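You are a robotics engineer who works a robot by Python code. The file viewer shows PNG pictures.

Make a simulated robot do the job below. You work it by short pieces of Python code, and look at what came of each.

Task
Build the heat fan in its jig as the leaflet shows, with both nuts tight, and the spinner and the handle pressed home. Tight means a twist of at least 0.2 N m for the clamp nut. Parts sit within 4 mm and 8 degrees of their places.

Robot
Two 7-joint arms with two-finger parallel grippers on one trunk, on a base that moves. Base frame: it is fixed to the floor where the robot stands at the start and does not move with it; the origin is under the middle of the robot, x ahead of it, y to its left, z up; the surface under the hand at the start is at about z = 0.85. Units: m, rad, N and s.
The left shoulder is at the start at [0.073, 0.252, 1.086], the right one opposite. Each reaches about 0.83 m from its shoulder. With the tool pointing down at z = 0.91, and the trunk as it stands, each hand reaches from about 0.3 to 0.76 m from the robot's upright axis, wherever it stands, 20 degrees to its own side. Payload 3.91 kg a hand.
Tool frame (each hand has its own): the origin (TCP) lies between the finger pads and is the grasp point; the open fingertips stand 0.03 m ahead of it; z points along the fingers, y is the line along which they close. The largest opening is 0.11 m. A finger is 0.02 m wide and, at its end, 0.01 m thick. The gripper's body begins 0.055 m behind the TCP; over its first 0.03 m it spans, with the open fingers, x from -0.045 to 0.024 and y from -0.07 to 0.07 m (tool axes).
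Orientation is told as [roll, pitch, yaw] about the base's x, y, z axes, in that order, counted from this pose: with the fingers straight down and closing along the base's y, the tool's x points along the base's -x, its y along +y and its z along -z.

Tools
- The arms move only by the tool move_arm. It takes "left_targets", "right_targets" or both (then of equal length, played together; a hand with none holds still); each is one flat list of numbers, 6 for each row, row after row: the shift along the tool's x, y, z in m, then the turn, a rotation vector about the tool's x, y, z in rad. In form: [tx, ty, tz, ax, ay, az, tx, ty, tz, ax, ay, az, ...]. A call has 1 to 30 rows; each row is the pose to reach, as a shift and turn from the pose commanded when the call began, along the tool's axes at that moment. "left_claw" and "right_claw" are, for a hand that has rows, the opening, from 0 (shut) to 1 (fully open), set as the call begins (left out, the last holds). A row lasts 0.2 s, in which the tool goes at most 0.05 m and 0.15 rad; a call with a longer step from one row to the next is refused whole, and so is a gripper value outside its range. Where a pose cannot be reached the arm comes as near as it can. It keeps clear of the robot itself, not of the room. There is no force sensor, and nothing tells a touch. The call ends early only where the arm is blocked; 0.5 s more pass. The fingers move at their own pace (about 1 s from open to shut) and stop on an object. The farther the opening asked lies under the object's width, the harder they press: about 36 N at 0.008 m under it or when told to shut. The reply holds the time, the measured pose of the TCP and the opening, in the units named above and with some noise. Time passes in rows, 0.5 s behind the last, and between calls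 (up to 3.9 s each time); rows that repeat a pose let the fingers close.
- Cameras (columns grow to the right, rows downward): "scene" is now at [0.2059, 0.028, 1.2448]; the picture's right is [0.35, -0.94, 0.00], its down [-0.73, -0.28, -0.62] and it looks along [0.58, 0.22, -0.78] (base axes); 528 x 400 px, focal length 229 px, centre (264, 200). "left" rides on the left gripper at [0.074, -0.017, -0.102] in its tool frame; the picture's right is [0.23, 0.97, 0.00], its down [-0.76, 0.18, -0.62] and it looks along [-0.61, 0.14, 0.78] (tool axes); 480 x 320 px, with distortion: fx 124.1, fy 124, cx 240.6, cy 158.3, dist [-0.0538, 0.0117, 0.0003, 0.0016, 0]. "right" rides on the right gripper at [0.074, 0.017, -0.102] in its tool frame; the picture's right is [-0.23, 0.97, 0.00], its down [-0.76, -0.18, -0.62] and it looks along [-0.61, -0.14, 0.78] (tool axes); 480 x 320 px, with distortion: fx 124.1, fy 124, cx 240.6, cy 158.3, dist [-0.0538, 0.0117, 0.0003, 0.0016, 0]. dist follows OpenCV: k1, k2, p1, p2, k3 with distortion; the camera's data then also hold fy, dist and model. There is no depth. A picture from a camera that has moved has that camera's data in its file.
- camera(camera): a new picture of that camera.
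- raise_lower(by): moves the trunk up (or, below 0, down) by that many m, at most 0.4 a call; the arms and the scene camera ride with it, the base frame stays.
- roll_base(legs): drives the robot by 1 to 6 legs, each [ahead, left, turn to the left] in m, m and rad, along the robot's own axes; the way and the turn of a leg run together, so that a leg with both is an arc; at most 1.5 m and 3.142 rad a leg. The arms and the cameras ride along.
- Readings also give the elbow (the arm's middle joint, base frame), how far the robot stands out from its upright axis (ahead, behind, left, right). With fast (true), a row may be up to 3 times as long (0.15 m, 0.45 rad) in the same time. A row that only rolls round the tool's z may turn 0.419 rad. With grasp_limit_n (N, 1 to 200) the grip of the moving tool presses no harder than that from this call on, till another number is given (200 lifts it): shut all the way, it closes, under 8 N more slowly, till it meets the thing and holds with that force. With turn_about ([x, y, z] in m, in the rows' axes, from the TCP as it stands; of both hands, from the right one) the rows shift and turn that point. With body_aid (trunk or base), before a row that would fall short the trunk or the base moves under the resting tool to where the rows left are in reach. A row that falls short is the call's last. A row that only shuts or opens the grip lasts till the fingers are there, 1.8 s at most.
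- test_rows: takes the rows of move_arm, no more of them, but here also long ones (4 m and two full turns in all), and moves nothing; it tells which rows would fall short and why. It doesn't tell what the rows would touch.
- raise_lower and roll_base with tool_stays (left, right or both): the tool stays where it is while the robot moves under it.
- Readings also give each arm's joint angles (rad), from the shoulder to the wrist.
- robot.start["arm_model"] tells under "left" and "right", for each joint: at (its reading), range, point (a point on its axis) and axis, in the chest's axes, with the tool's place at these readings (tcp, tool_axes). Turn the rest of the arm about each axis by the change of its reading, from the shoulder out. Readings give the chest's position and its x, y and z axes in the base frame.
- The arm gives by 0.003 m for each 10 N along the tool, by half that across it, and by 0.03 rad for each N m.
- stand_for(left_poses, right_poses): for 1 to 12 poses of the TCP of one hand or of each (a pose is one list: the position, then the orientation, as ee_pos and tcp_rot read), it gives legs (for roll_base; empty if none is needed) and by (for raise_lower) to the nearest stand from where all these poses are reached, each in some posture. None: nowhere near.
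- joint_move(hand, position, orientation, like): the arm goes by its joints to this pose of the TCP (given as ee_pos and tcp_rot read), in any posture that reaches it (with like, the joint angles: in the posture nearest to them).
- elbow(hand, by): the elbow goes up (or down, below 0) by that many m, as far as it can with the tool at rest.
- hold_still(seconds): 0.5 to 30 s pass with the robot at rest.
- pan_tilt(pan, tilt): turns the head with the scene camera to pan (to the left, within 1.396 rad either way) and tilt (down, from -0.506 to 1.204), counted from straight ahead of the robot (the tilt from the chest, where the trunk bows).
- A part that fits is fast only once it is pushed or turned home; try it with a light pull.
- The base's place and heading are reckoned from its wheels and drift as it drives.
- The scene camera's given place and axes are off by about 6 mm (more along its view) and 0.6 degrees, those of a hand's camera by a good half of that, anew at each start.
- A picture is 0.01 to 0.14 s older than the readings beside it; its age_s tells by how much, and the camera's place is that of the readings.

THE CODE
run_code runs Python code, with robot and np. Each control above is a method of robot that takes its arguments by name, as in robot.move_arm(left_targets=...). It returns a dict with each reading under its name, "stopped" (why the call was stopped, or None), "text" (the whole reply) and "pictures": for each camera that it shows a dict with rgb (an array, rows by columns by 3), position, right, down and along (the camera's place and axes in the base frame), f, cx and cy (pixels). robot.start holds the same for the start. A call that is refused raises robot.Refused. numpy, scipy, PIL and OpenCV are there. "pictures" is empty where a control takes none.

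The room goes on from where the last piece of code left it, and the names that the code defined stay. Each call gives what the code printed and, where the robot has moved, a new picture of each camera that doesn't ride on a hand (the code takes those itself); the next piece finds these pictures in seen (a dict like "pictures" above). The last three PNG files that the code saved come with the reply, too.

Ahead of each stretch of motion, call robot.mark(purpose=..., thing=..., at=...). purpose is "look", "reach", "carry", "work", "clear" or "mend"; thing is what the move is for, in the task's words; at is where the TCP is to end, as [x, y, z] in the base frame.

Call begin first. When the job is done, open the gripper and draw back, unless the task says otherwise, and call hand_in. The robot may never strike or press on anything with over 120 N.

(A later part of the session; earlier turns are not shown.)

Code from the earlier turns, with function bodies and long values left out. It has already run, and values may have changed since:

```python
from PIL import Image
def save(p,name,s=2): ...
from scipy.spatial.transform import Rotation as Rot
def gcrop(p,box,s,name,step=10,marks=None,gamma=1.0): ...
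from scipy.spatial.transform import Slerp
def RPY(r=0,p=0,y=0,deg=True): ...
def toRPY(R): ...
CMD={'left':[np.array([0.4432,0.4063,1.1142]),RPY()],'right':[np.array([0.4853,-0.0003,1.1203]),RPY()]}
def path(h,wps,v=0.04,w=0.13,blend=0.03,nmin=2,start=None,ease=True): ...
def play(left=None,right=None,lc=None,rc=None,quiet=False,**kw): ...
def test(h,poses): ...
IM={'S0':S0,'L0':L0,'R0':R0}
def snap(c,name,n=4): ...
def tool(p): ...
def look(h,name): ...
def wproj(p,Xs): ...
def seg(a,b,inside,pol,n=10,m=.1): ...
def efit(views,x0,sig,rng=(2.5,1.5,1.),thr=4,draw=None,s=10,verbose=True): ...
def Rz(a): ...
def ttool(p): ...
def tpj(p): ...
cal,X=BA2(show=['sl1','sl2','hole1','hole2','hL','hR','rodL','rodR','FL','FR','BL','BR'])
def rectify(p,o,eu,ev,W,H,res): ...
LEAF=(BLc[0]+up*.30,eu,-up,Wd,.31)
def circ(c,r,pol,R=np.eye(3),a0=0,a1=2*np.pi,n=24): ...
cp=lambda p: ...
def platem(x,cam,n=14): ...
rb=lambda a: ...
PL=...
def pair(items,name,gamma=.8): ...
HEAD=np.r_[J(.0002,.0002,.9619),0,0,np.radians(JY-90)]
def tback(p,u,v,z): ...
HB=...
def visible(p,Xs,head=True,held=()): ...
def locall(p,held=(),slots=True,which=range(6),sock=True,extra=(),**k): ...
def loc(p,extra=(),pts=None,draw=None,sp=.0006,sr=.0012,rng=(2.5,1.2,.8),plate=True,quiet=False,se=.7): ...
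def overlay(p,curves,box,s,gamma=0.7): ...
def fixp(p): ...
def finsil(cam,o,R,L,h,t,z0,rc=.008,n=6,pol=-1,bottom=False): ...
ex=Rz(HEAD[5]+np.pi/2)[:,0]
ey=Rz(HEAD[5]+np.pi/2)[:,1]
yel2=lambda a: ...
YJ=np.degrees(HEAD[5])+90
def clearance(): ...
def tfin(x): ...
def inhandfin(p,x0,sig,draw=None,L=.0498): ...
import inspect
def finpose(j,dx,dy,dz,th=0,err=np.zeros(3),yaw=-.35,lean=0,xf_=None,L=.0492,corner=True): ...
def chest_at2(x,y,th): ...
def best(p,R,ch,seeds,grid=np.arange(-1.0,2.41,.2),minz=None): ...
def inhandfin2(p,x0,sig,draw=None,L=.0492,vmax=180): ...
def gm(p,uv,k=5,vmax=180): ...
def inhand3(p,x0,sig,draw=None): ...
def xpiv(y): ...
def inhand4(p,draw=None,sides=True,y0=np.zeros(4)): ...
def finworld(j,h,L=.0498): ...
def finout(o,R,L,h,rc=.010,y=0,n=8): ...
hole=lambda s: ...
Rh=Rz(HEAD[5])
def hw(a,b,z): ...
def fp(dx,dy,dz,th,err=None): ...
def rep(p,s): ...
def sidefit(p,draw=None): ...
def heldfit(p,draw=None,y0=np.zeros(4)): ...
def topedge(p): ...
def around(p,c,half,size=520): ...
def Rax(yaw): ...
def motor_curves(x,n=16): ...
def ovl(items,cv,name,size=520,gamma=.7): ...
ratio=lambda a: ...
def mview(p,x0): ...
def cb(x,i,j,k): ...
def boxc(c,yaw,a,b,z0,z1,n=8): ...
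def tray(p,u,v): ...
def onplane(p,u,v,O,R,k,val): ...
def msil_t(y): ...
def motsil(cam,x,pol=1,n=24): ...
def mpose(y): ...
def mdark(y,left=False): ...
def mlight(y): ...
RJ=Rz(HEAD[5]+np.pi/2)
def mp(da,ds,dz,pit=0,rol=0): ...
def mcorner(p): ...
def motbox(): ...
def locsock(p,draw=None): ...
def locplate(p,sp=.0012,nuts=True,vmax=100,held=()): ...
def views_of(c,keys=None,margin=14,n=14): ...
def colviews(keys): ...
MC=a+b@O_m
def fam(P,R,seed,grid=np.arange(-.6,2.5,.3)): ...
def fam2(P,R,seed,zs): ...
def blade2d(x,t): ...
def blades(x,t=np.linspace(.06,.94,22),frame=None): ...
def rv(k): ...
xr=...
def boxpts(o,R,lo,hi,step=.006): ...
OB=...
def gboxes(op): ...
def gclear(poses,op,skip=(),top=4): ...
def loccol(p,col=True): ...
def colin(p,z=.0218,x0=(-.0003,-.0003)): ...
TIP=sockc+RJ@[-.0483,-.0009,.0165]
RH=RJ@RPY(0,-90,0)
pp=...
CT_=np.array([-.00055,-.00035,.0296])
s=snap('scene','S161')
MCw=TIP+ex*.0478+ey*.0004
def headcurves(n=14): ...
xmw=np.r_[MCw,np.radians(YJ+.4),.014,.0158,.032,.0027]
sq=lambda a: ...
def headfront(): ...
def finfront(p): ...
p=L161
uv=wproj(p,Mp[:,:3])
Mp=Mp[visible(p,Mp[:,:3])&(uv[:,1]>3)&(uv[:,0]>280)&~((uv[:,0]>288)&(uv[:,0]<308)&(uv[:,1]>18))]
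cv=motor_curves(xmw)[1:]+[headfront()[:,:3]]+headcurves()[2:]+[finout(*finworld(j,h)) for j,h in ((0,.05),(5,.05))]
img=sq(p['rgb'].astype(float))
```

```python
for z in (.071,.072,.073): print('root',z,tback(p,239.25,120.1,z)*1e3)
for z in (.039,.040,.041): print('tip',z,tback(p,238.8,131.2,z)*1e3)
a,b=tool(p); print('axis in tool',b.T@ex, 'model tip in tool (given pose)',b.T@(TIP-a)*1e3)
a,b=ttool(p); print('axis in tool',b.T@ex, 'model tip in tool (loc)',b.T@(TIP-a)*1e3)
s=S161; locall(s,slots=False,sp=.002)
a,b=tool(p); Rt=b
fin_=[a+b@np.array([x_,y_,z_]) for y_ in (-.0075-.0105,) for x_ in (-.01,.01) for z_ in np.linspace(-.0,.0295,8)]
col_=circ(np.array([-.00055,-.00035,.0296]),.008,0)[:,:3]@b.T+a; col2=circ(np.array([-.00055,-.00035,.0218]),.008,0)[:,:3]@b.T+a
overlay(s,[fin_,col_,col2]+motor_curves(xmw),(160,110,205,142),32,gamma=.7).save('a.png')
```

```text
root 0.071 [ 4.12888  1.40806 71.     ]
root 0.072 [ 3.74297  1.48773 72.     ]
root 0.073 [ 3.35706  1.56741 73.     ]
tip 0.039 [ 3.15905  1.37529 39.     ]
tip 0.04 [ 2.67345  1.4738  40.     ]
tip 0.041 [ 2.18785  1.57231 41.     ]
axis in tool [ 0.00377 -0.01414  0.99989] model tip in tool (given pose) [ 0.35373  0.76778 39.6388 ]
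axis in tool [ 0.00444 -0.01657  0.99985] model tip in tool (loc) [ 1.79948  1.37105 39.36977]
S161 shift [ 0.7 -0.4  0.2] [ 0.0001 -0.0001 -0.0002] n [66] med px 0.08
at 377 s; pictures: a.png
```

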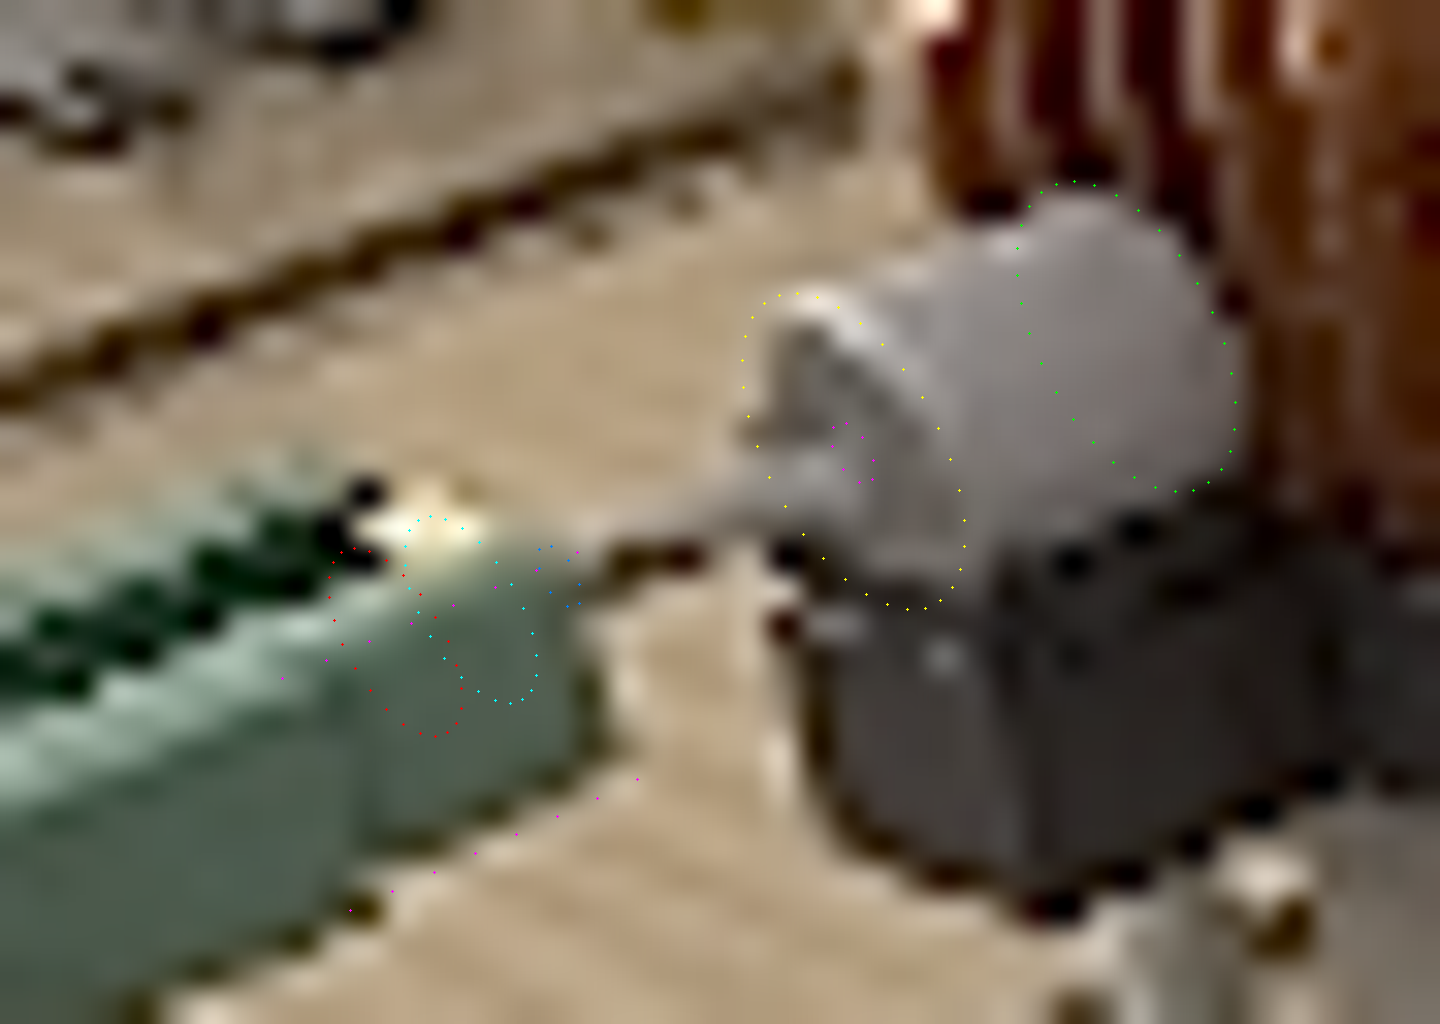

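```python
ER2=Rot.from_rotvec([-.005,-.004,.013]).as_matrix()
Rtrue=ER2@CMD['left'][1]; Ptrue=TIP+RJ@np.array([-10.2,-1.8,3.75])*1e-3-Rtrue@CT_
Es=Ptrue-CMD['left'][0]; print(Es)
def sp(d,dy=0,dz=0,ct=None,R=None):
    ct=CT_ if ct is None else ct; R=RH if R is None else R
    return (TIP+RJ@np.array([d,dy,dz])*1e-3-R@ct-Es, ER2.T@R)
r=play(left=path('left',[sp(-4)],v=.004))
p=look('left','L162')
def shaftrep(p,v0=118,v1=136):
    img=p['rgb'].astype(float).mean(2)
    print('   ',' '.join('%3d'%k for k in range(231,246)))
    for v in range(v0,v1): print(v,' '.join('%3d'%k for k in img[v,231:246]))
shaftrep(p); gcrop(p,(222,106,258,151),28,'a.png',gamma=.6,step=2)
```

```text
[-0.00034 -0.00182  0.00307]
left pos [0.3858 0.1926 0.9839] err mm [-1.2 -0.9 -1.6] rot err [-0.002 -0.004  0.008] open 0.0151 q [-0.644, 1.018, 1.096, 1.897, 1.208, 0.068, 0.126]
t 378.2 stopped None chest [-0.1297, -0.3609, 1.093] base [-0.1812, -0.3489, -0.246]
L162 tool [0.38725 0.19463 0.98682] [ 90.64 -89.93 -95.38] cmd-err mm [0.2 1.1 1.4] rot [-0.0038 -0.0041  0.0092]
    231 232 233 234 235 236 237 238 239 240 241 242 243 244 245
118  77  90  93  89  84  74  61  48  39  38  37  36  35  35  33
119  90  98  97  93  89  81  73  69  68  71  70  69  67  62  46
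120  99 104 101  97  90  83  74  68  71  81  84  91 100  99  78
121 104 111 107 103  93  84  75  69  73  89  91  96 106 107  93
122 109 116 114 107  95  81  71  70  75  94  97 104 109 108  95
123 113 123 117 111  91  51  28  35  72 103 104 107 102 102  98
124 117 117 116 112  81  36  16  19  53 105 106 102  99 101 101
125 121 121 120 118  79  35  19  20  52 106 105 102 103 103 103
126 126 127 127 123  81  36  20  21  55 111 111 108 109 109 105
127 130 131 132 126  82  36  20  23  58 117 117 112 113 113 114
128 120 136 136 130  84  37  21  23  61 122 121 116 117 114 132
129 114 141 141 130  78  33  19  23  63 127 125 121 121 133 160
130 104 140 143 124  70  30  20  23  65 130 129 129 136 146 130
131  95 119 118  95  51  27  24  27  64 129 132 138 145 118  83
132 128 107  66  43  26  24  24  26  44  87 115 148 146  93  69
133  99  63  27  15  18  20  21  22  27  42  73 129 145  87  57
134  44  24  16  21  30  34  32  26  27  28  46  99 138  84  44
135  21  25  45  68  91  98  91  73  61  40  34  58 104  81  35
at 378 s; pictures: scene, a.png
```

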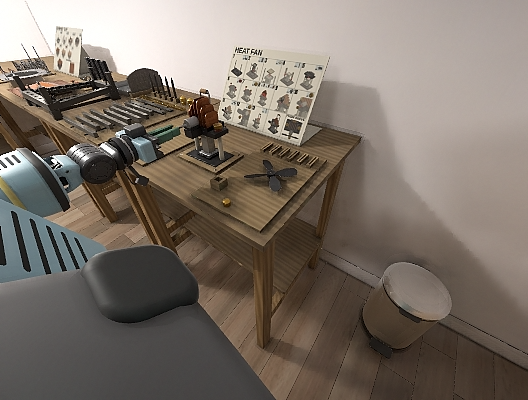

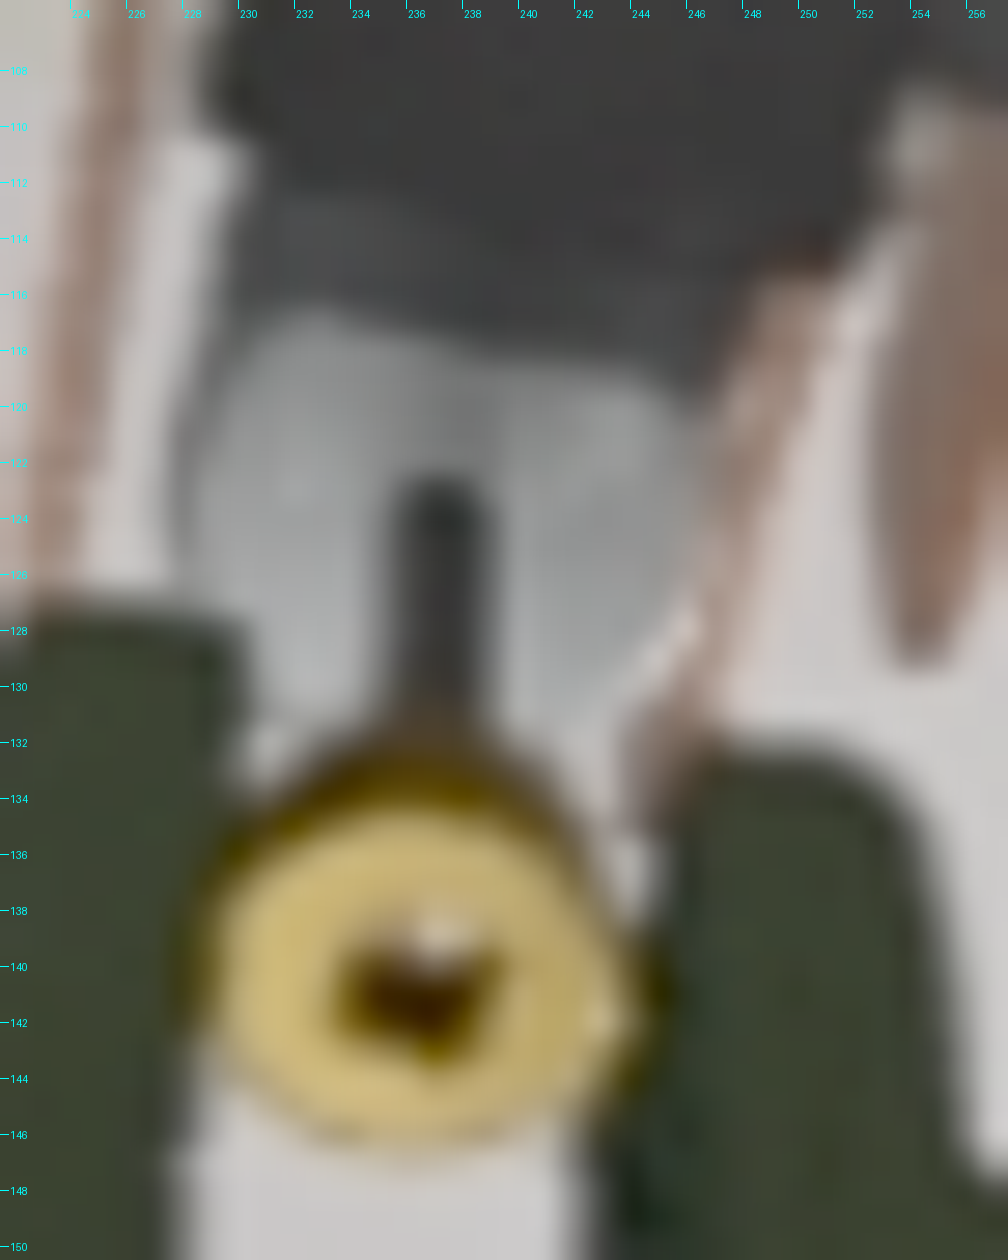

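```python
def shaft_in_tool(p,u,v,zroot,upts):
    r0=tback(p,u,v,zroot); print('root',r0*1e3,' vs bore',(r0-CT_)[:2]*1e3)
    for u_,v_ in upts:
        A,d=tray(p,u_,v_); q=A+d*(r0[0]-A[0])/d[0]; print('  point',q*1e3)
for z in (.0648,.0658,.0668): shaft_in_tool(p,237.15,124.05,z,[(237.05,127),(236.95,130)])
print(tpj(p)(0,np.array([[-.00055,-.00035,z] for z in (.0218,.0296,.0336,.05,.0658)])))
a,b=tool(p); print(b.T@ex, b.T@(TIP-a))
s=snap('scene','S162',8); locall(s,slots=False,sp=.002)
a=TIP-ex*.004-RH@CT_; b=RH
fin_=[a+b@np.array([x_,y_,z_]) for y_ in (-.0075-.0105,) for x_ in (-.01,.01) for z_ in np.linspace(-.0,.0295,8)]
col_=circ(np.array([-.00055,-.00035,.0296]),.008,0)[:,:3]@b.T+a; col2=circ(np.array([-.00055,-.00035,.0218]),.008,0)[:,:3]@b.T+a
overlay(s,[fin_,col_,col2]+motor_curves(xmw),(160,110,205,142),32,gamma=.7).save('a.png')
```

```text
root [ 0.47133 -0.60979 64.8    ]  vs bore [ 1.02133 -0.25979]
  point [ 0.47133 -0.52907 55.43407]
  point [ 0.47133 -0.45257 46.72947]
root [ 0.04746 -0.53968 65.8    ]  vs bore [ 0.59746 -0.18968]
  point [ 0.04746 -0.45845 56.37532]
  point [ 0.04746 -0.38147 47.6161 ]
root [-0.3764  -0.46956 66.8    ]  vs bore [ 0.1736  -0.11956]
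  point [-0.3764  -0.38783 57.31656]
  point [-0.3764  -0.31036 48.50274]
[[236.30627 141.09013]
 [236.49409 137.54174]
 [236.5844  135.84079]
 [236.91783 129.59009]
 [237.19206 124.48301]]
[0.00002 0.00376 0.99999] [-0.00227 -0.00317  0.03327]
S162 shift [ 0.7 -0.6  0.2] [ 0.0001 -0.0001 -0.0003] n [66] med px 0.10
at 378 s; pictures: a.png
```

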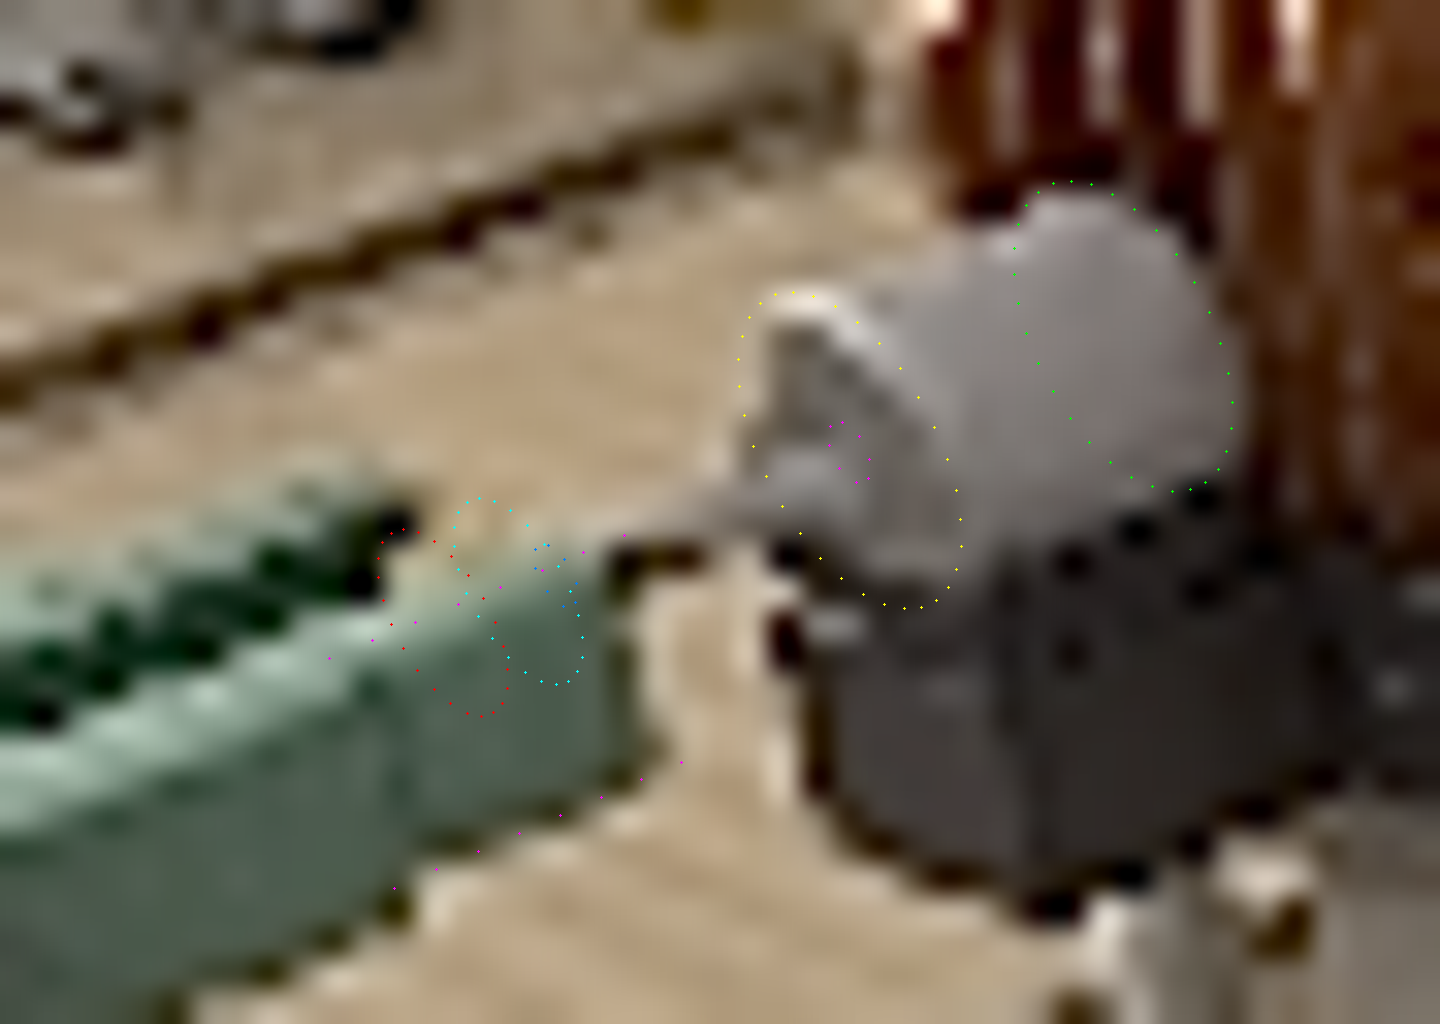

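```python
seq=[(-2.6,0,-.2),(-1,0,-.3),(.5,0,-.3),(1.8,0,-.4),(3,0,-.3),(3.6,0,-.3)]
r=play(left=[sp(*s_) for s_ in seq])
p=look('left','L163'); shaftrep(p,120,145); gcrop(p,(222,106,258,151),28,'a.png',gamma=.6,step=2)
print(tpj(p)(0,np.array([[-.00055,-.00035,z] for z in (.0582,.06,.062)])))
```

```text
left pos [0.3931 0.1925 0.9846] err mm [-1.5 -0.4 -0.6] rot err [-0.004 -0.005  0.008] open 0.0151 q [-0.602, 1.033, 1.068, 1.878, 1.208, 0.058, 0.117]
t 379.6 stopped None chest [-0.1299, -0.3611, 1.093] base [-0.1812, -0.3489, -0.246]
L163 tool [0.39526 0.192   0.98678] [ 121.95  -89.85 -126.83] cmd-err mm [ 0.7 -0.9  1.6] rot [-0.0029 -0.0055  0.0067]
    231 232 233 234 235 236 237 238 239 240 241 242 243 244 245
120  71  84  83  74  63  53  47  36  31  26  26  25  26  26  27
121  92  97  96  90  84  75  67  61  57  54  50  45  40  38  30
122 100 102  99  95  88  79  69  65  65  69  75  82  86  82  56
123 103 105 102  97  89  81  72  67  69  75  81  86  91  98  89
124 106 107 105  99  93  82  72  69  72  81  86  91  96  99  95
125 110 109 109 104  89  64  50  56  74  88  92  95 100  99  97
126 115 115 113 108  73  35  20  32  62  94  96  97 103 102 100
127 121 120 121 114  71  28  15  20  54 101 102 101 104 105 103
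128 110 125 126 116  71  29  16  26  67 111 111 107 108 108 109
129 107 130 131 116  66  26  15  29  75 118 117 113 112 111 112
130 115 136 135 113  59  25  17  30  78 122 121 115 112 111 125
131 113 135 122  91  46  23  21  29  69 120 122 118 113 116 143
132 106 107  69  41  23  21  21  23  41  79 103 116 116 121 146
133  61  50  25  13  15  17  17  18  22  36  59  97 123 120  90
134  30  19  14  19  29  32  30  23  23  24  36  76 116  79  43
135  21  25  44  66  89  97  88  72  61  39  30  51  95  61  27
136  43  76 112 126 127 125 124 120 112  87  57  40  66  49  20
137  94 126 130 128 123 123 123 122 121 113  90  55  52  51  23
138 126 131 128 113  87  83  90 107 118 116 107  81  62  57  25
139 130 130 125  82  37  26  31  51  86 110 108 100  70  36  16
140 130 131 118  51  16   8   9  17  44  92 106 107  90  36  11
141 135 130 101  36   9   7   7  14  51 110 109 107 106  45  11
142 135 130 100  45  21  13   8  23  70 114 111 112 126  55  15
143 131 135 124  96  75  55  32  49  90 114 112 109  83  31  11
144 119 132 137 136 133 120  95 105 119 117 112 107  55  16  11
[[237.06525 126.84081]
 [237.0961  126.26663]
 [237.12978 125.64033]]
at 380 s; pictures: scene, a.png
```

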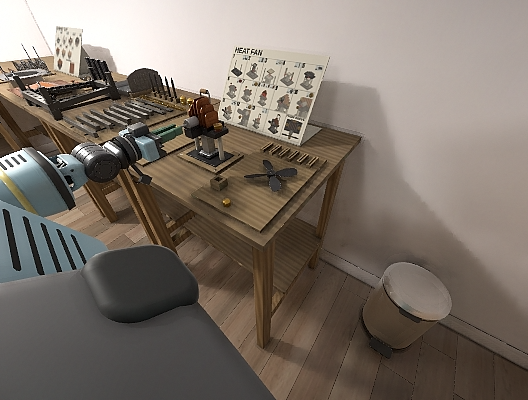

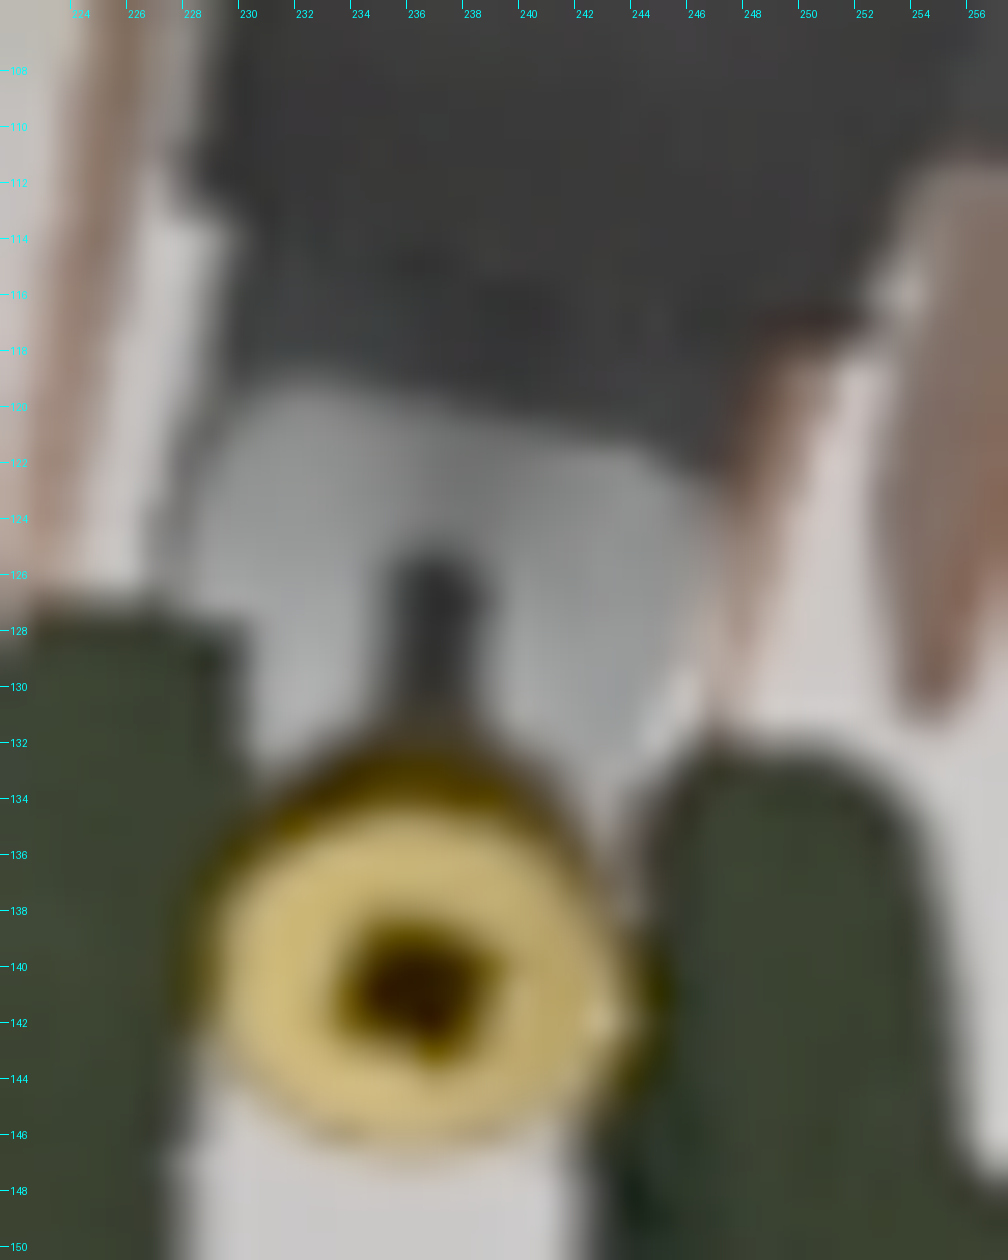

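```python
seq=[(d,-.15+d*.012,-.3) for d in (6,11,17,23,27.5,30.5,32,32.8)]
r=play(left=[sp(*s_) for s_ in seq])
p=look('left','L164'); s=snap('scene','S164',8)
pair([(p,(212,105,265,165),14),(s,(165,110,205,145),22)],'a.png',gamma=.6)
for d in (30,31,32,33):
    a=TIP+ex*d*1e-3-RH@CT_; q=(np.array([hw(-.0153,-.067,.0107),hw(.0153,-.067,.0107),hw(0,-.067,-.015)])-a)@RH; print(d,tpj(p)(0,q).round(1).tolist())
```

```text
left pos [0.4214 0.1916 0.9838] err mm [-2.3  0.7 -1.4] rot err [-0.001 -0.007  0.009] open 0.0151 q [-0.452, 1.089, 0.969, 1.806, 1.206, 0.014, 0.096]
t 381.5 stopped None chest [-0.1303, -0.361, 1.0931] base [-0.1813, -0.3489, -0.246]
L164 tool [0.42284 0.19229 0.98627] [ 103.61  -89.9  -108.51] cmd-err mm [-0.9  1.4  1.1] rot [-0.0033 -0.0046  0.0063]
30 [[254.6, 127.7], [226.2, 121.5], [247.0, 99.4]]
31 [[254.7, 128.2], [226.1, 121.9], [247.0, 99.6]]
32 [[254.7, 128.6], [226.0, 122.2], [247.1, 99.9]]
33 [[254.8, 129.0], [226.0, 122.6], [247.1, 100.2]]
at 382 s; pictures: scene, a.png
```

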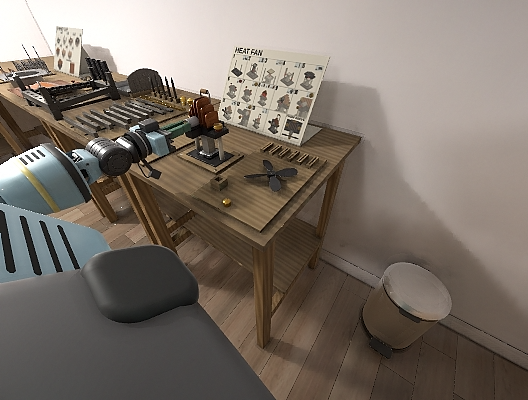

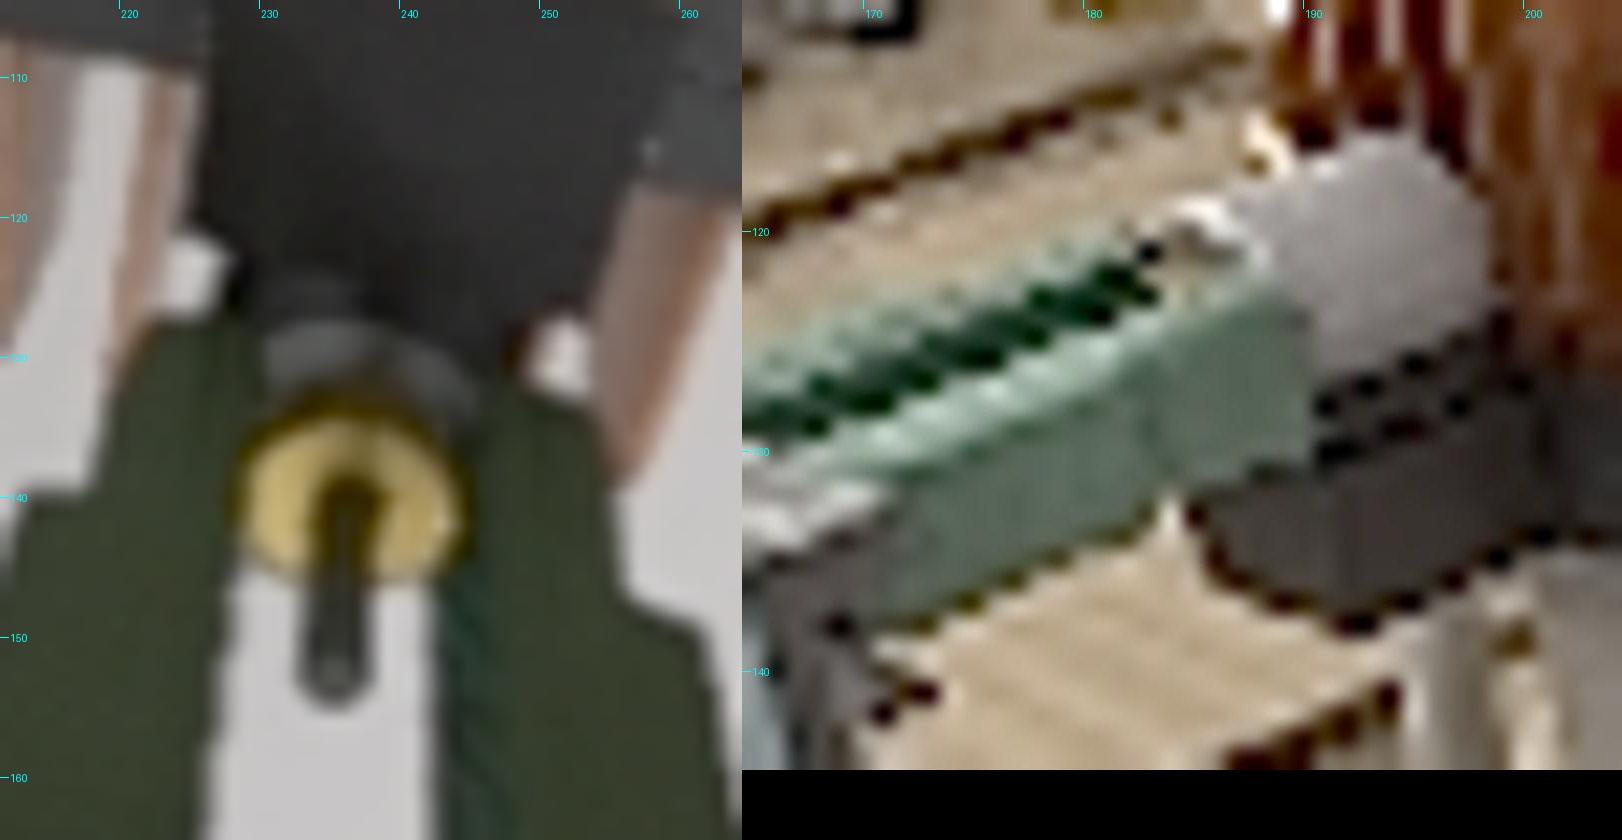

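```python
p=L164; img=p['rgb'].astype(float).mean(2)
for v in range(146,158): print(v,' '.join('%3d'%k for k in img[v,230:241]))
print(tpj(p)(0,np.array([[-.00055,-.00035,z] for z in (0,-.001,-.002,-.003,-.004)])))
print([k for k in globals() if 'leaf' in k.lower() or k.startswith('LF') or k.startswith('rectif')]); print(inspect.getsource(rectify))
for k in ('L133','L134','L135','L136','L139','L141','L142','L140','L157','L13','L37'): print(k,np.round(cp(IM[k]),3))
```

```text
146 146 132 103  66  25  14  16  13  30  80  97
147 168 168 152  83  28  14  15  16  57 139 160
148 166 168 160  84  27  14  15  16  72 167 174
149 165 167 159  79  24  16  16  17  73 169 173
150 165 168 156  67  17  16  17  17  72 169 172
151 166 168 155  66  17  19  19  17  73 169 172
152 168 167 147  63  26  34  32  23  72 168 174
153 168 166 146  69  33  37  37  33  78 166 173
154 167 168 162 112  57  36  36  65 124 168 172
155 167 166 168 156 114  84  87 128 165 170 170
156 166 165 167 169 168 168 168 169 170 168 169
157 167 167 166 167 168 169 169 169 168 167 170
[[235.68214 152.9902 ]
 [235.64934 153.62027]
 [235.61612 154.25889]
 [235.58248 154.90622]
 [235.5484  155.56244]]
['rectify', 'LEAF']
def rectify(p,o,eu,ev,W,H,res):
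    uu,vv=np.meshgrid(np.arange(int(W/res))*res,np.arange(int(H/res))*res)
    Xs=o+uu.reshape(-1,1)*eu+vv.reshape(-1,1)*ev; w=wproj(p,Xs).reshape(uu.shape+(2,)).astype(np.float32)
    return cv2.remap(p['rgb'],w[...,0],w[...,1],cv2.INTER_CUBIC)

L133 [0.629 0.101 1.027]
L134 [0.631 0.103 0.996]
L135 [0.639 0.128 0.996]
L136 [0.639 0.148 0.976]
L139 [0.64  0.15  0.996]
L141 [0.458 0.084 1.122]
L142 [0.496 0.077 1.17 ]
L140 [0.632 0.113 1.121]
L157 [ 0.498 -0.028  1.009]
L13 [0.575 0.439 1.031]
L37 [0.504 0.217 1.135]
at 382 s; pictures: none, as the robot has not moved
```

```python
print(LEAF)
from PIL import ImageOps
def up(p,box,s,rot,gamma=1.0):
    im=Image.fromarray((255*(p['rgb']/255.)**gamma).astype(np.uint8)).crop(box); im=im.resize((im.width*s,im.height*s),Image.BICUBIC); return im.rotate(rot,expand=True)
up(L139,(270,70,480,260),6,90).save('a.png'); up(IM['L136'],(270,60,480,260),6,90).save('b.png')
```

```text
(array([0.85587, 0.36093, 1.13597]), array([-0.09756, -0.99523,  0.     ]), array([-0.24077,  0.0236 , -0.9703 ]), np.float64(0.4182592785586984), 0.31)
at 382 s; pictures: a.png, b.png
```

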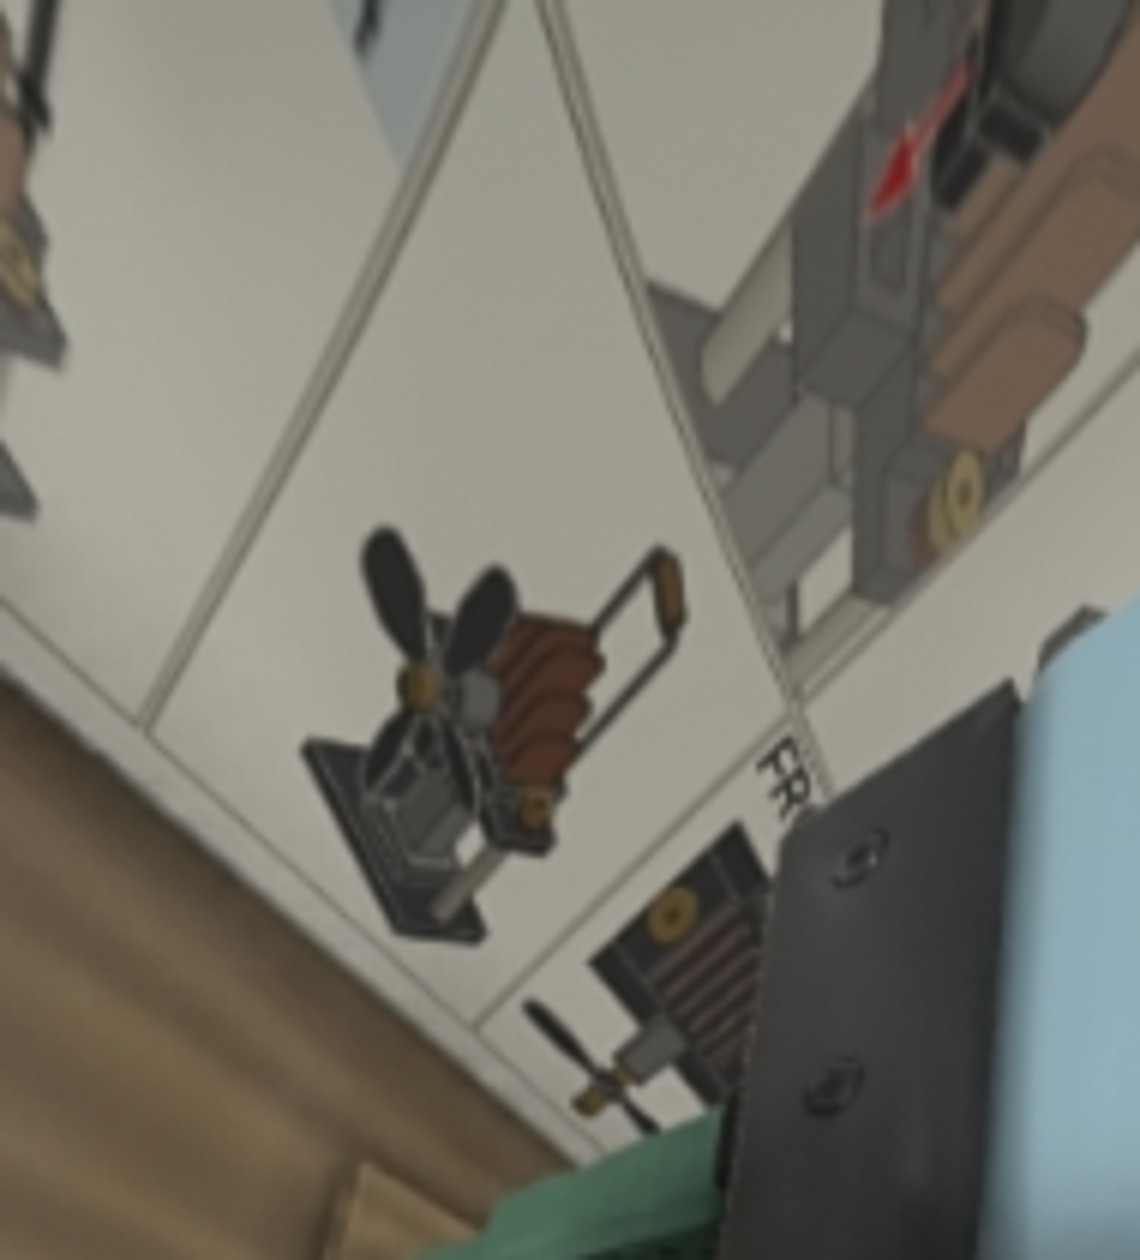

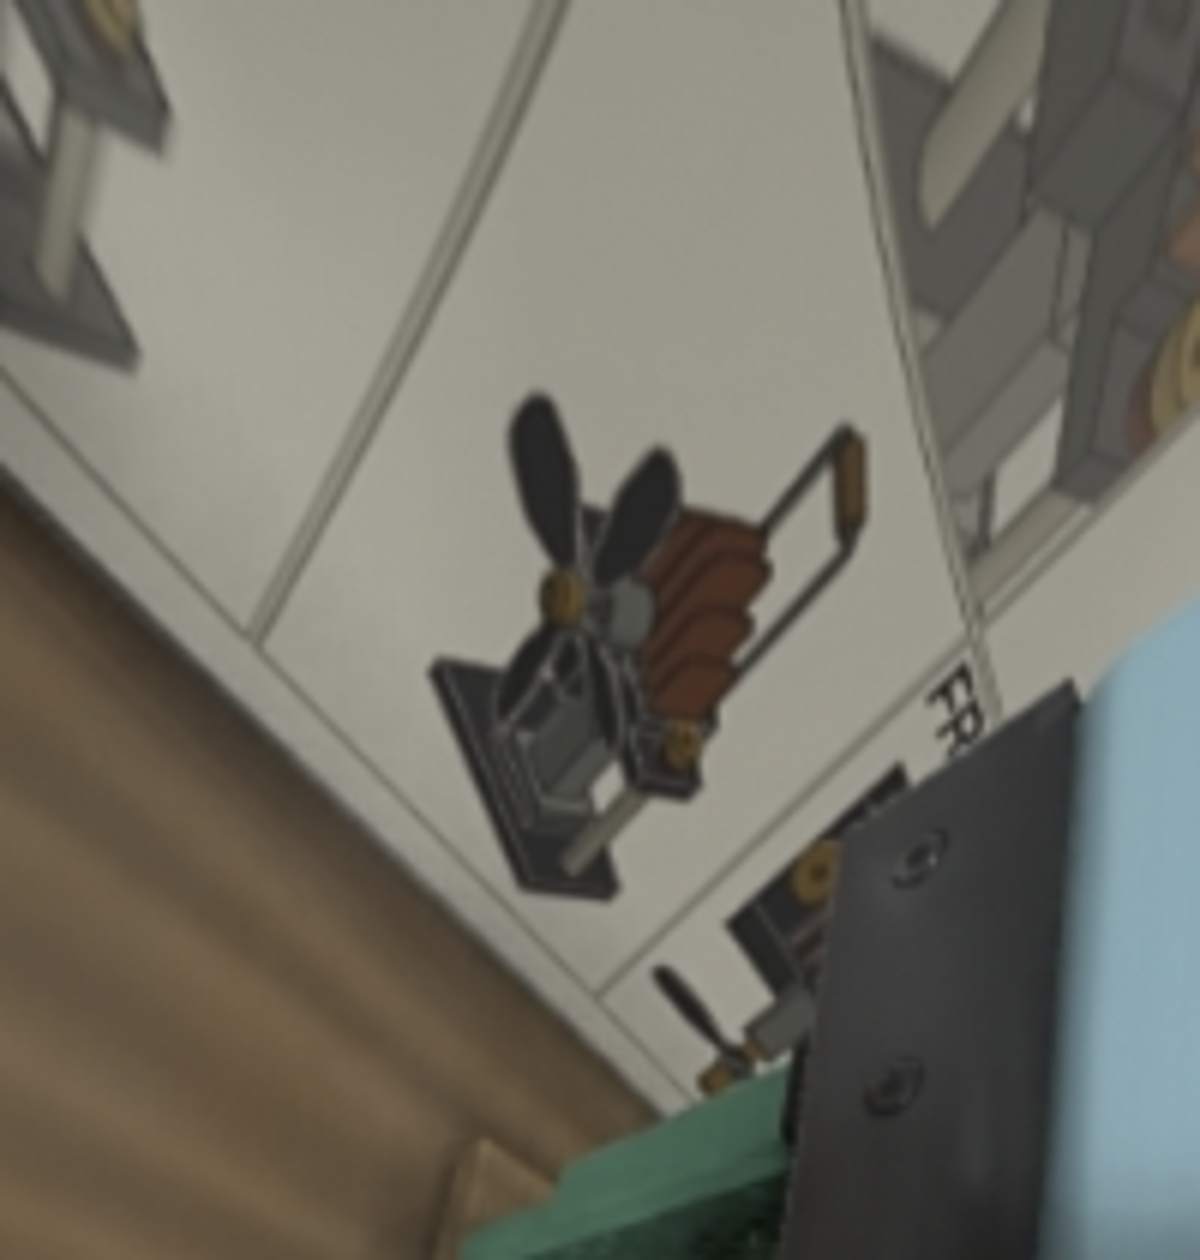

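```python
o,eu,ev,W,H=LEAF
def leaf(p,u0,u1,v0,v1,res): return Image.fromarray(rectify(p,o+eu*u0+ev*v0,eu,ev,u1-u0,v1-v0,res))
ims=[leaf(IM[k],.24,.42,.19,.305,.00023) for k in ('L133','L134','L139','L140')]
im=Image.new('RGB',(ims[0].width*2,ims[0].height*2))
for i,k in enumerate(ims): im.paste(k,(ims[0].width*(i%2),ims[0].height*(i//2)))
im.save('a.png')
ims=[leaf(IM[k],.0,.26,.19,.305,.00033) for k in ('L142','L143','L148','L37')]
im=Image.new('RGB',(ims[0].width*2,ims[0].height*2))
for i,k in enumerate(ims): im.paste(k,(ims[0].width*(i%2),ims[0].height*(i//2)))
im.save('b.png')
```

```text
at 382 s; pictures: a.png, b.png
```

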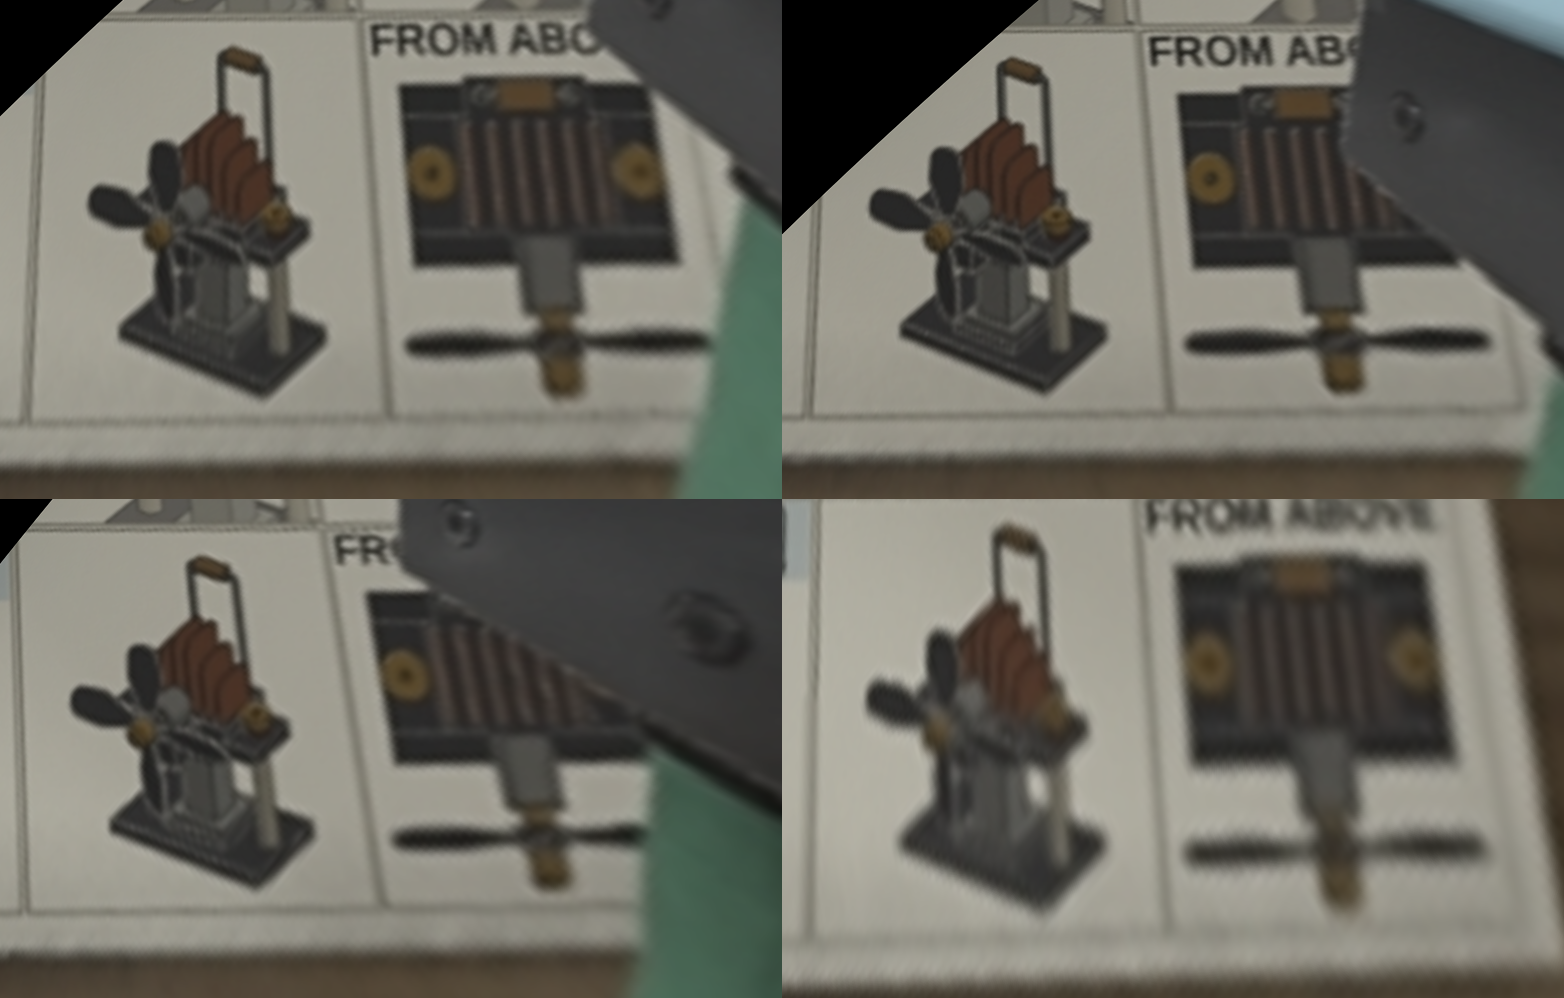

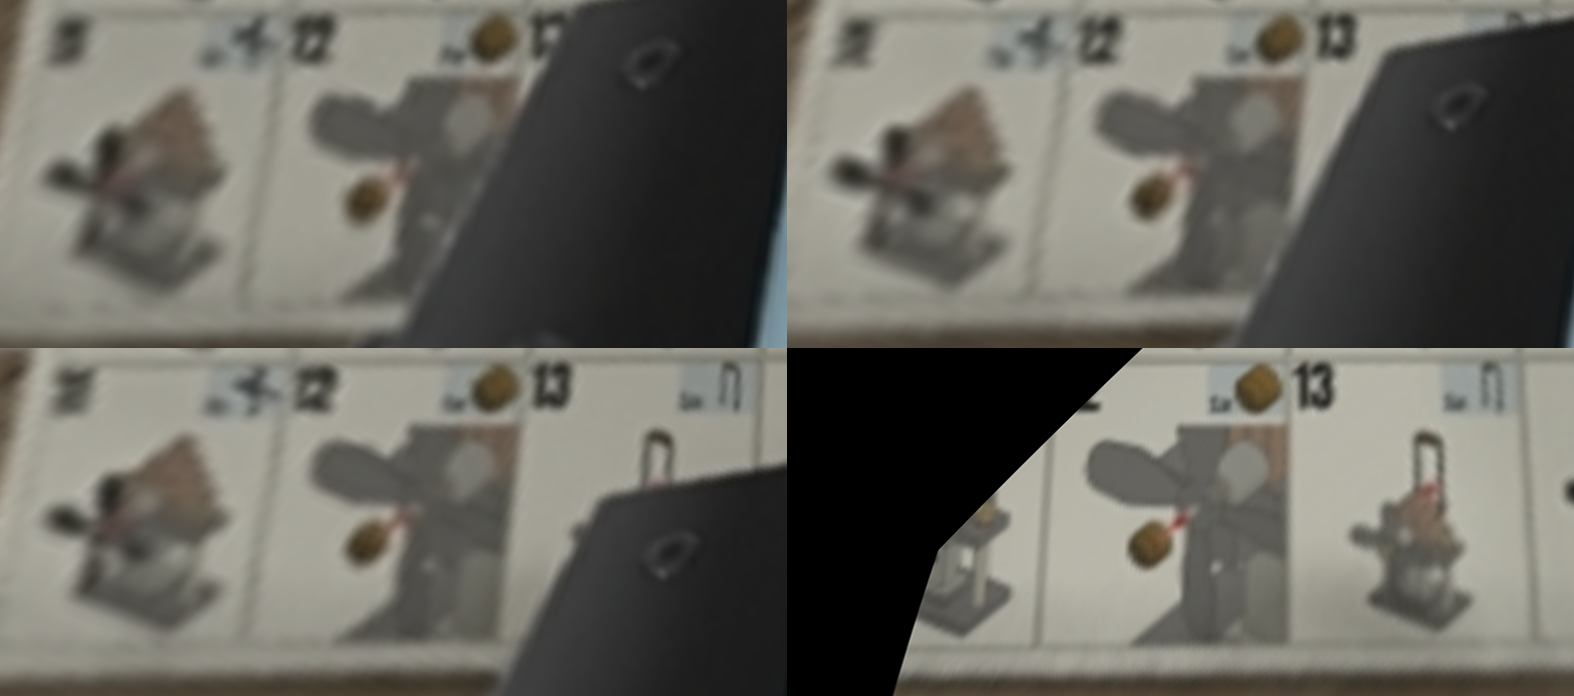

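```python
OB['shaft']=np.array([MC-ex*d for d in np.linspace(.016,.046,8)])
HUB=np.r_[xr[:2],.883]; Rr=Rz(xr[4]+np.pi/4-np.pi/2)@RPY(0,0,0); print(np.degrees(toRPY(Rr)))
Pr=HUB+[0,0,.0159]
robot.mark(purpose='clear',thing='collar',at=[float(v) for v in sp(-15)[0]])
r=play(left=[sp(31.7,.2,-.3)],lc=.03,quiet=True)
P0,R0_=CMD['left']; sl_=Slerp([0,1],Rot.from_matrix([R0_,Rr]))
pp=path('left',[(P0-ex*.05,R0_),((.41,.08,1.01),sl_(.5).as_matrix()),(Pr+[-.005,.005,.065],Rr),(Pr+[0,0,.032],Rr)],v=.038,w=.135,blend=.025)
print(len(pp)); test('left',pp); gclear(pp[1:],.066,top=8); gclear(pp[:1],.03)
p=look('left','L165'); gcrop(p,(212,105,265,165),14,'a.png',gamma=.6)
```

```text
[ 0.       0.      -3.51079]
16
every row is in reach
[(('shaft', 'f+'), np.float64(3.9), 3), (('rotor', 'f+'), np.float64(18.9), 14), (('rotor', 'f-'), np.float64(18.9), 14), (('motor', 'f+'), np.float64(19.9), 4), (('head', 'f+'), np.float64(25.4), 4), (('table', 'cam'), np.float64(26.6), 0), (('shaft', 'f-'), np.float64(37.3), 0), (('table', 'f+'), np.float64(40.9), 14)]
[(('shaft', 'f-'), np.float64(13.1), 0), (('head', 'f+'), np.float64(15.0), 0), (('head', 'f-'), np.float64(15.4), 0), (('shaft', 'f+'), np.float64(16.7), 0)]
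L165 tool [0.4244  0.19102 0.98519] [ 101.61  -89.85 -106.36] cmd-err mm [1.8 0.1 0. ] rot [-0.0026 -0.0047  0.009 ]
at 382 s; pictures: scene, a.png
```

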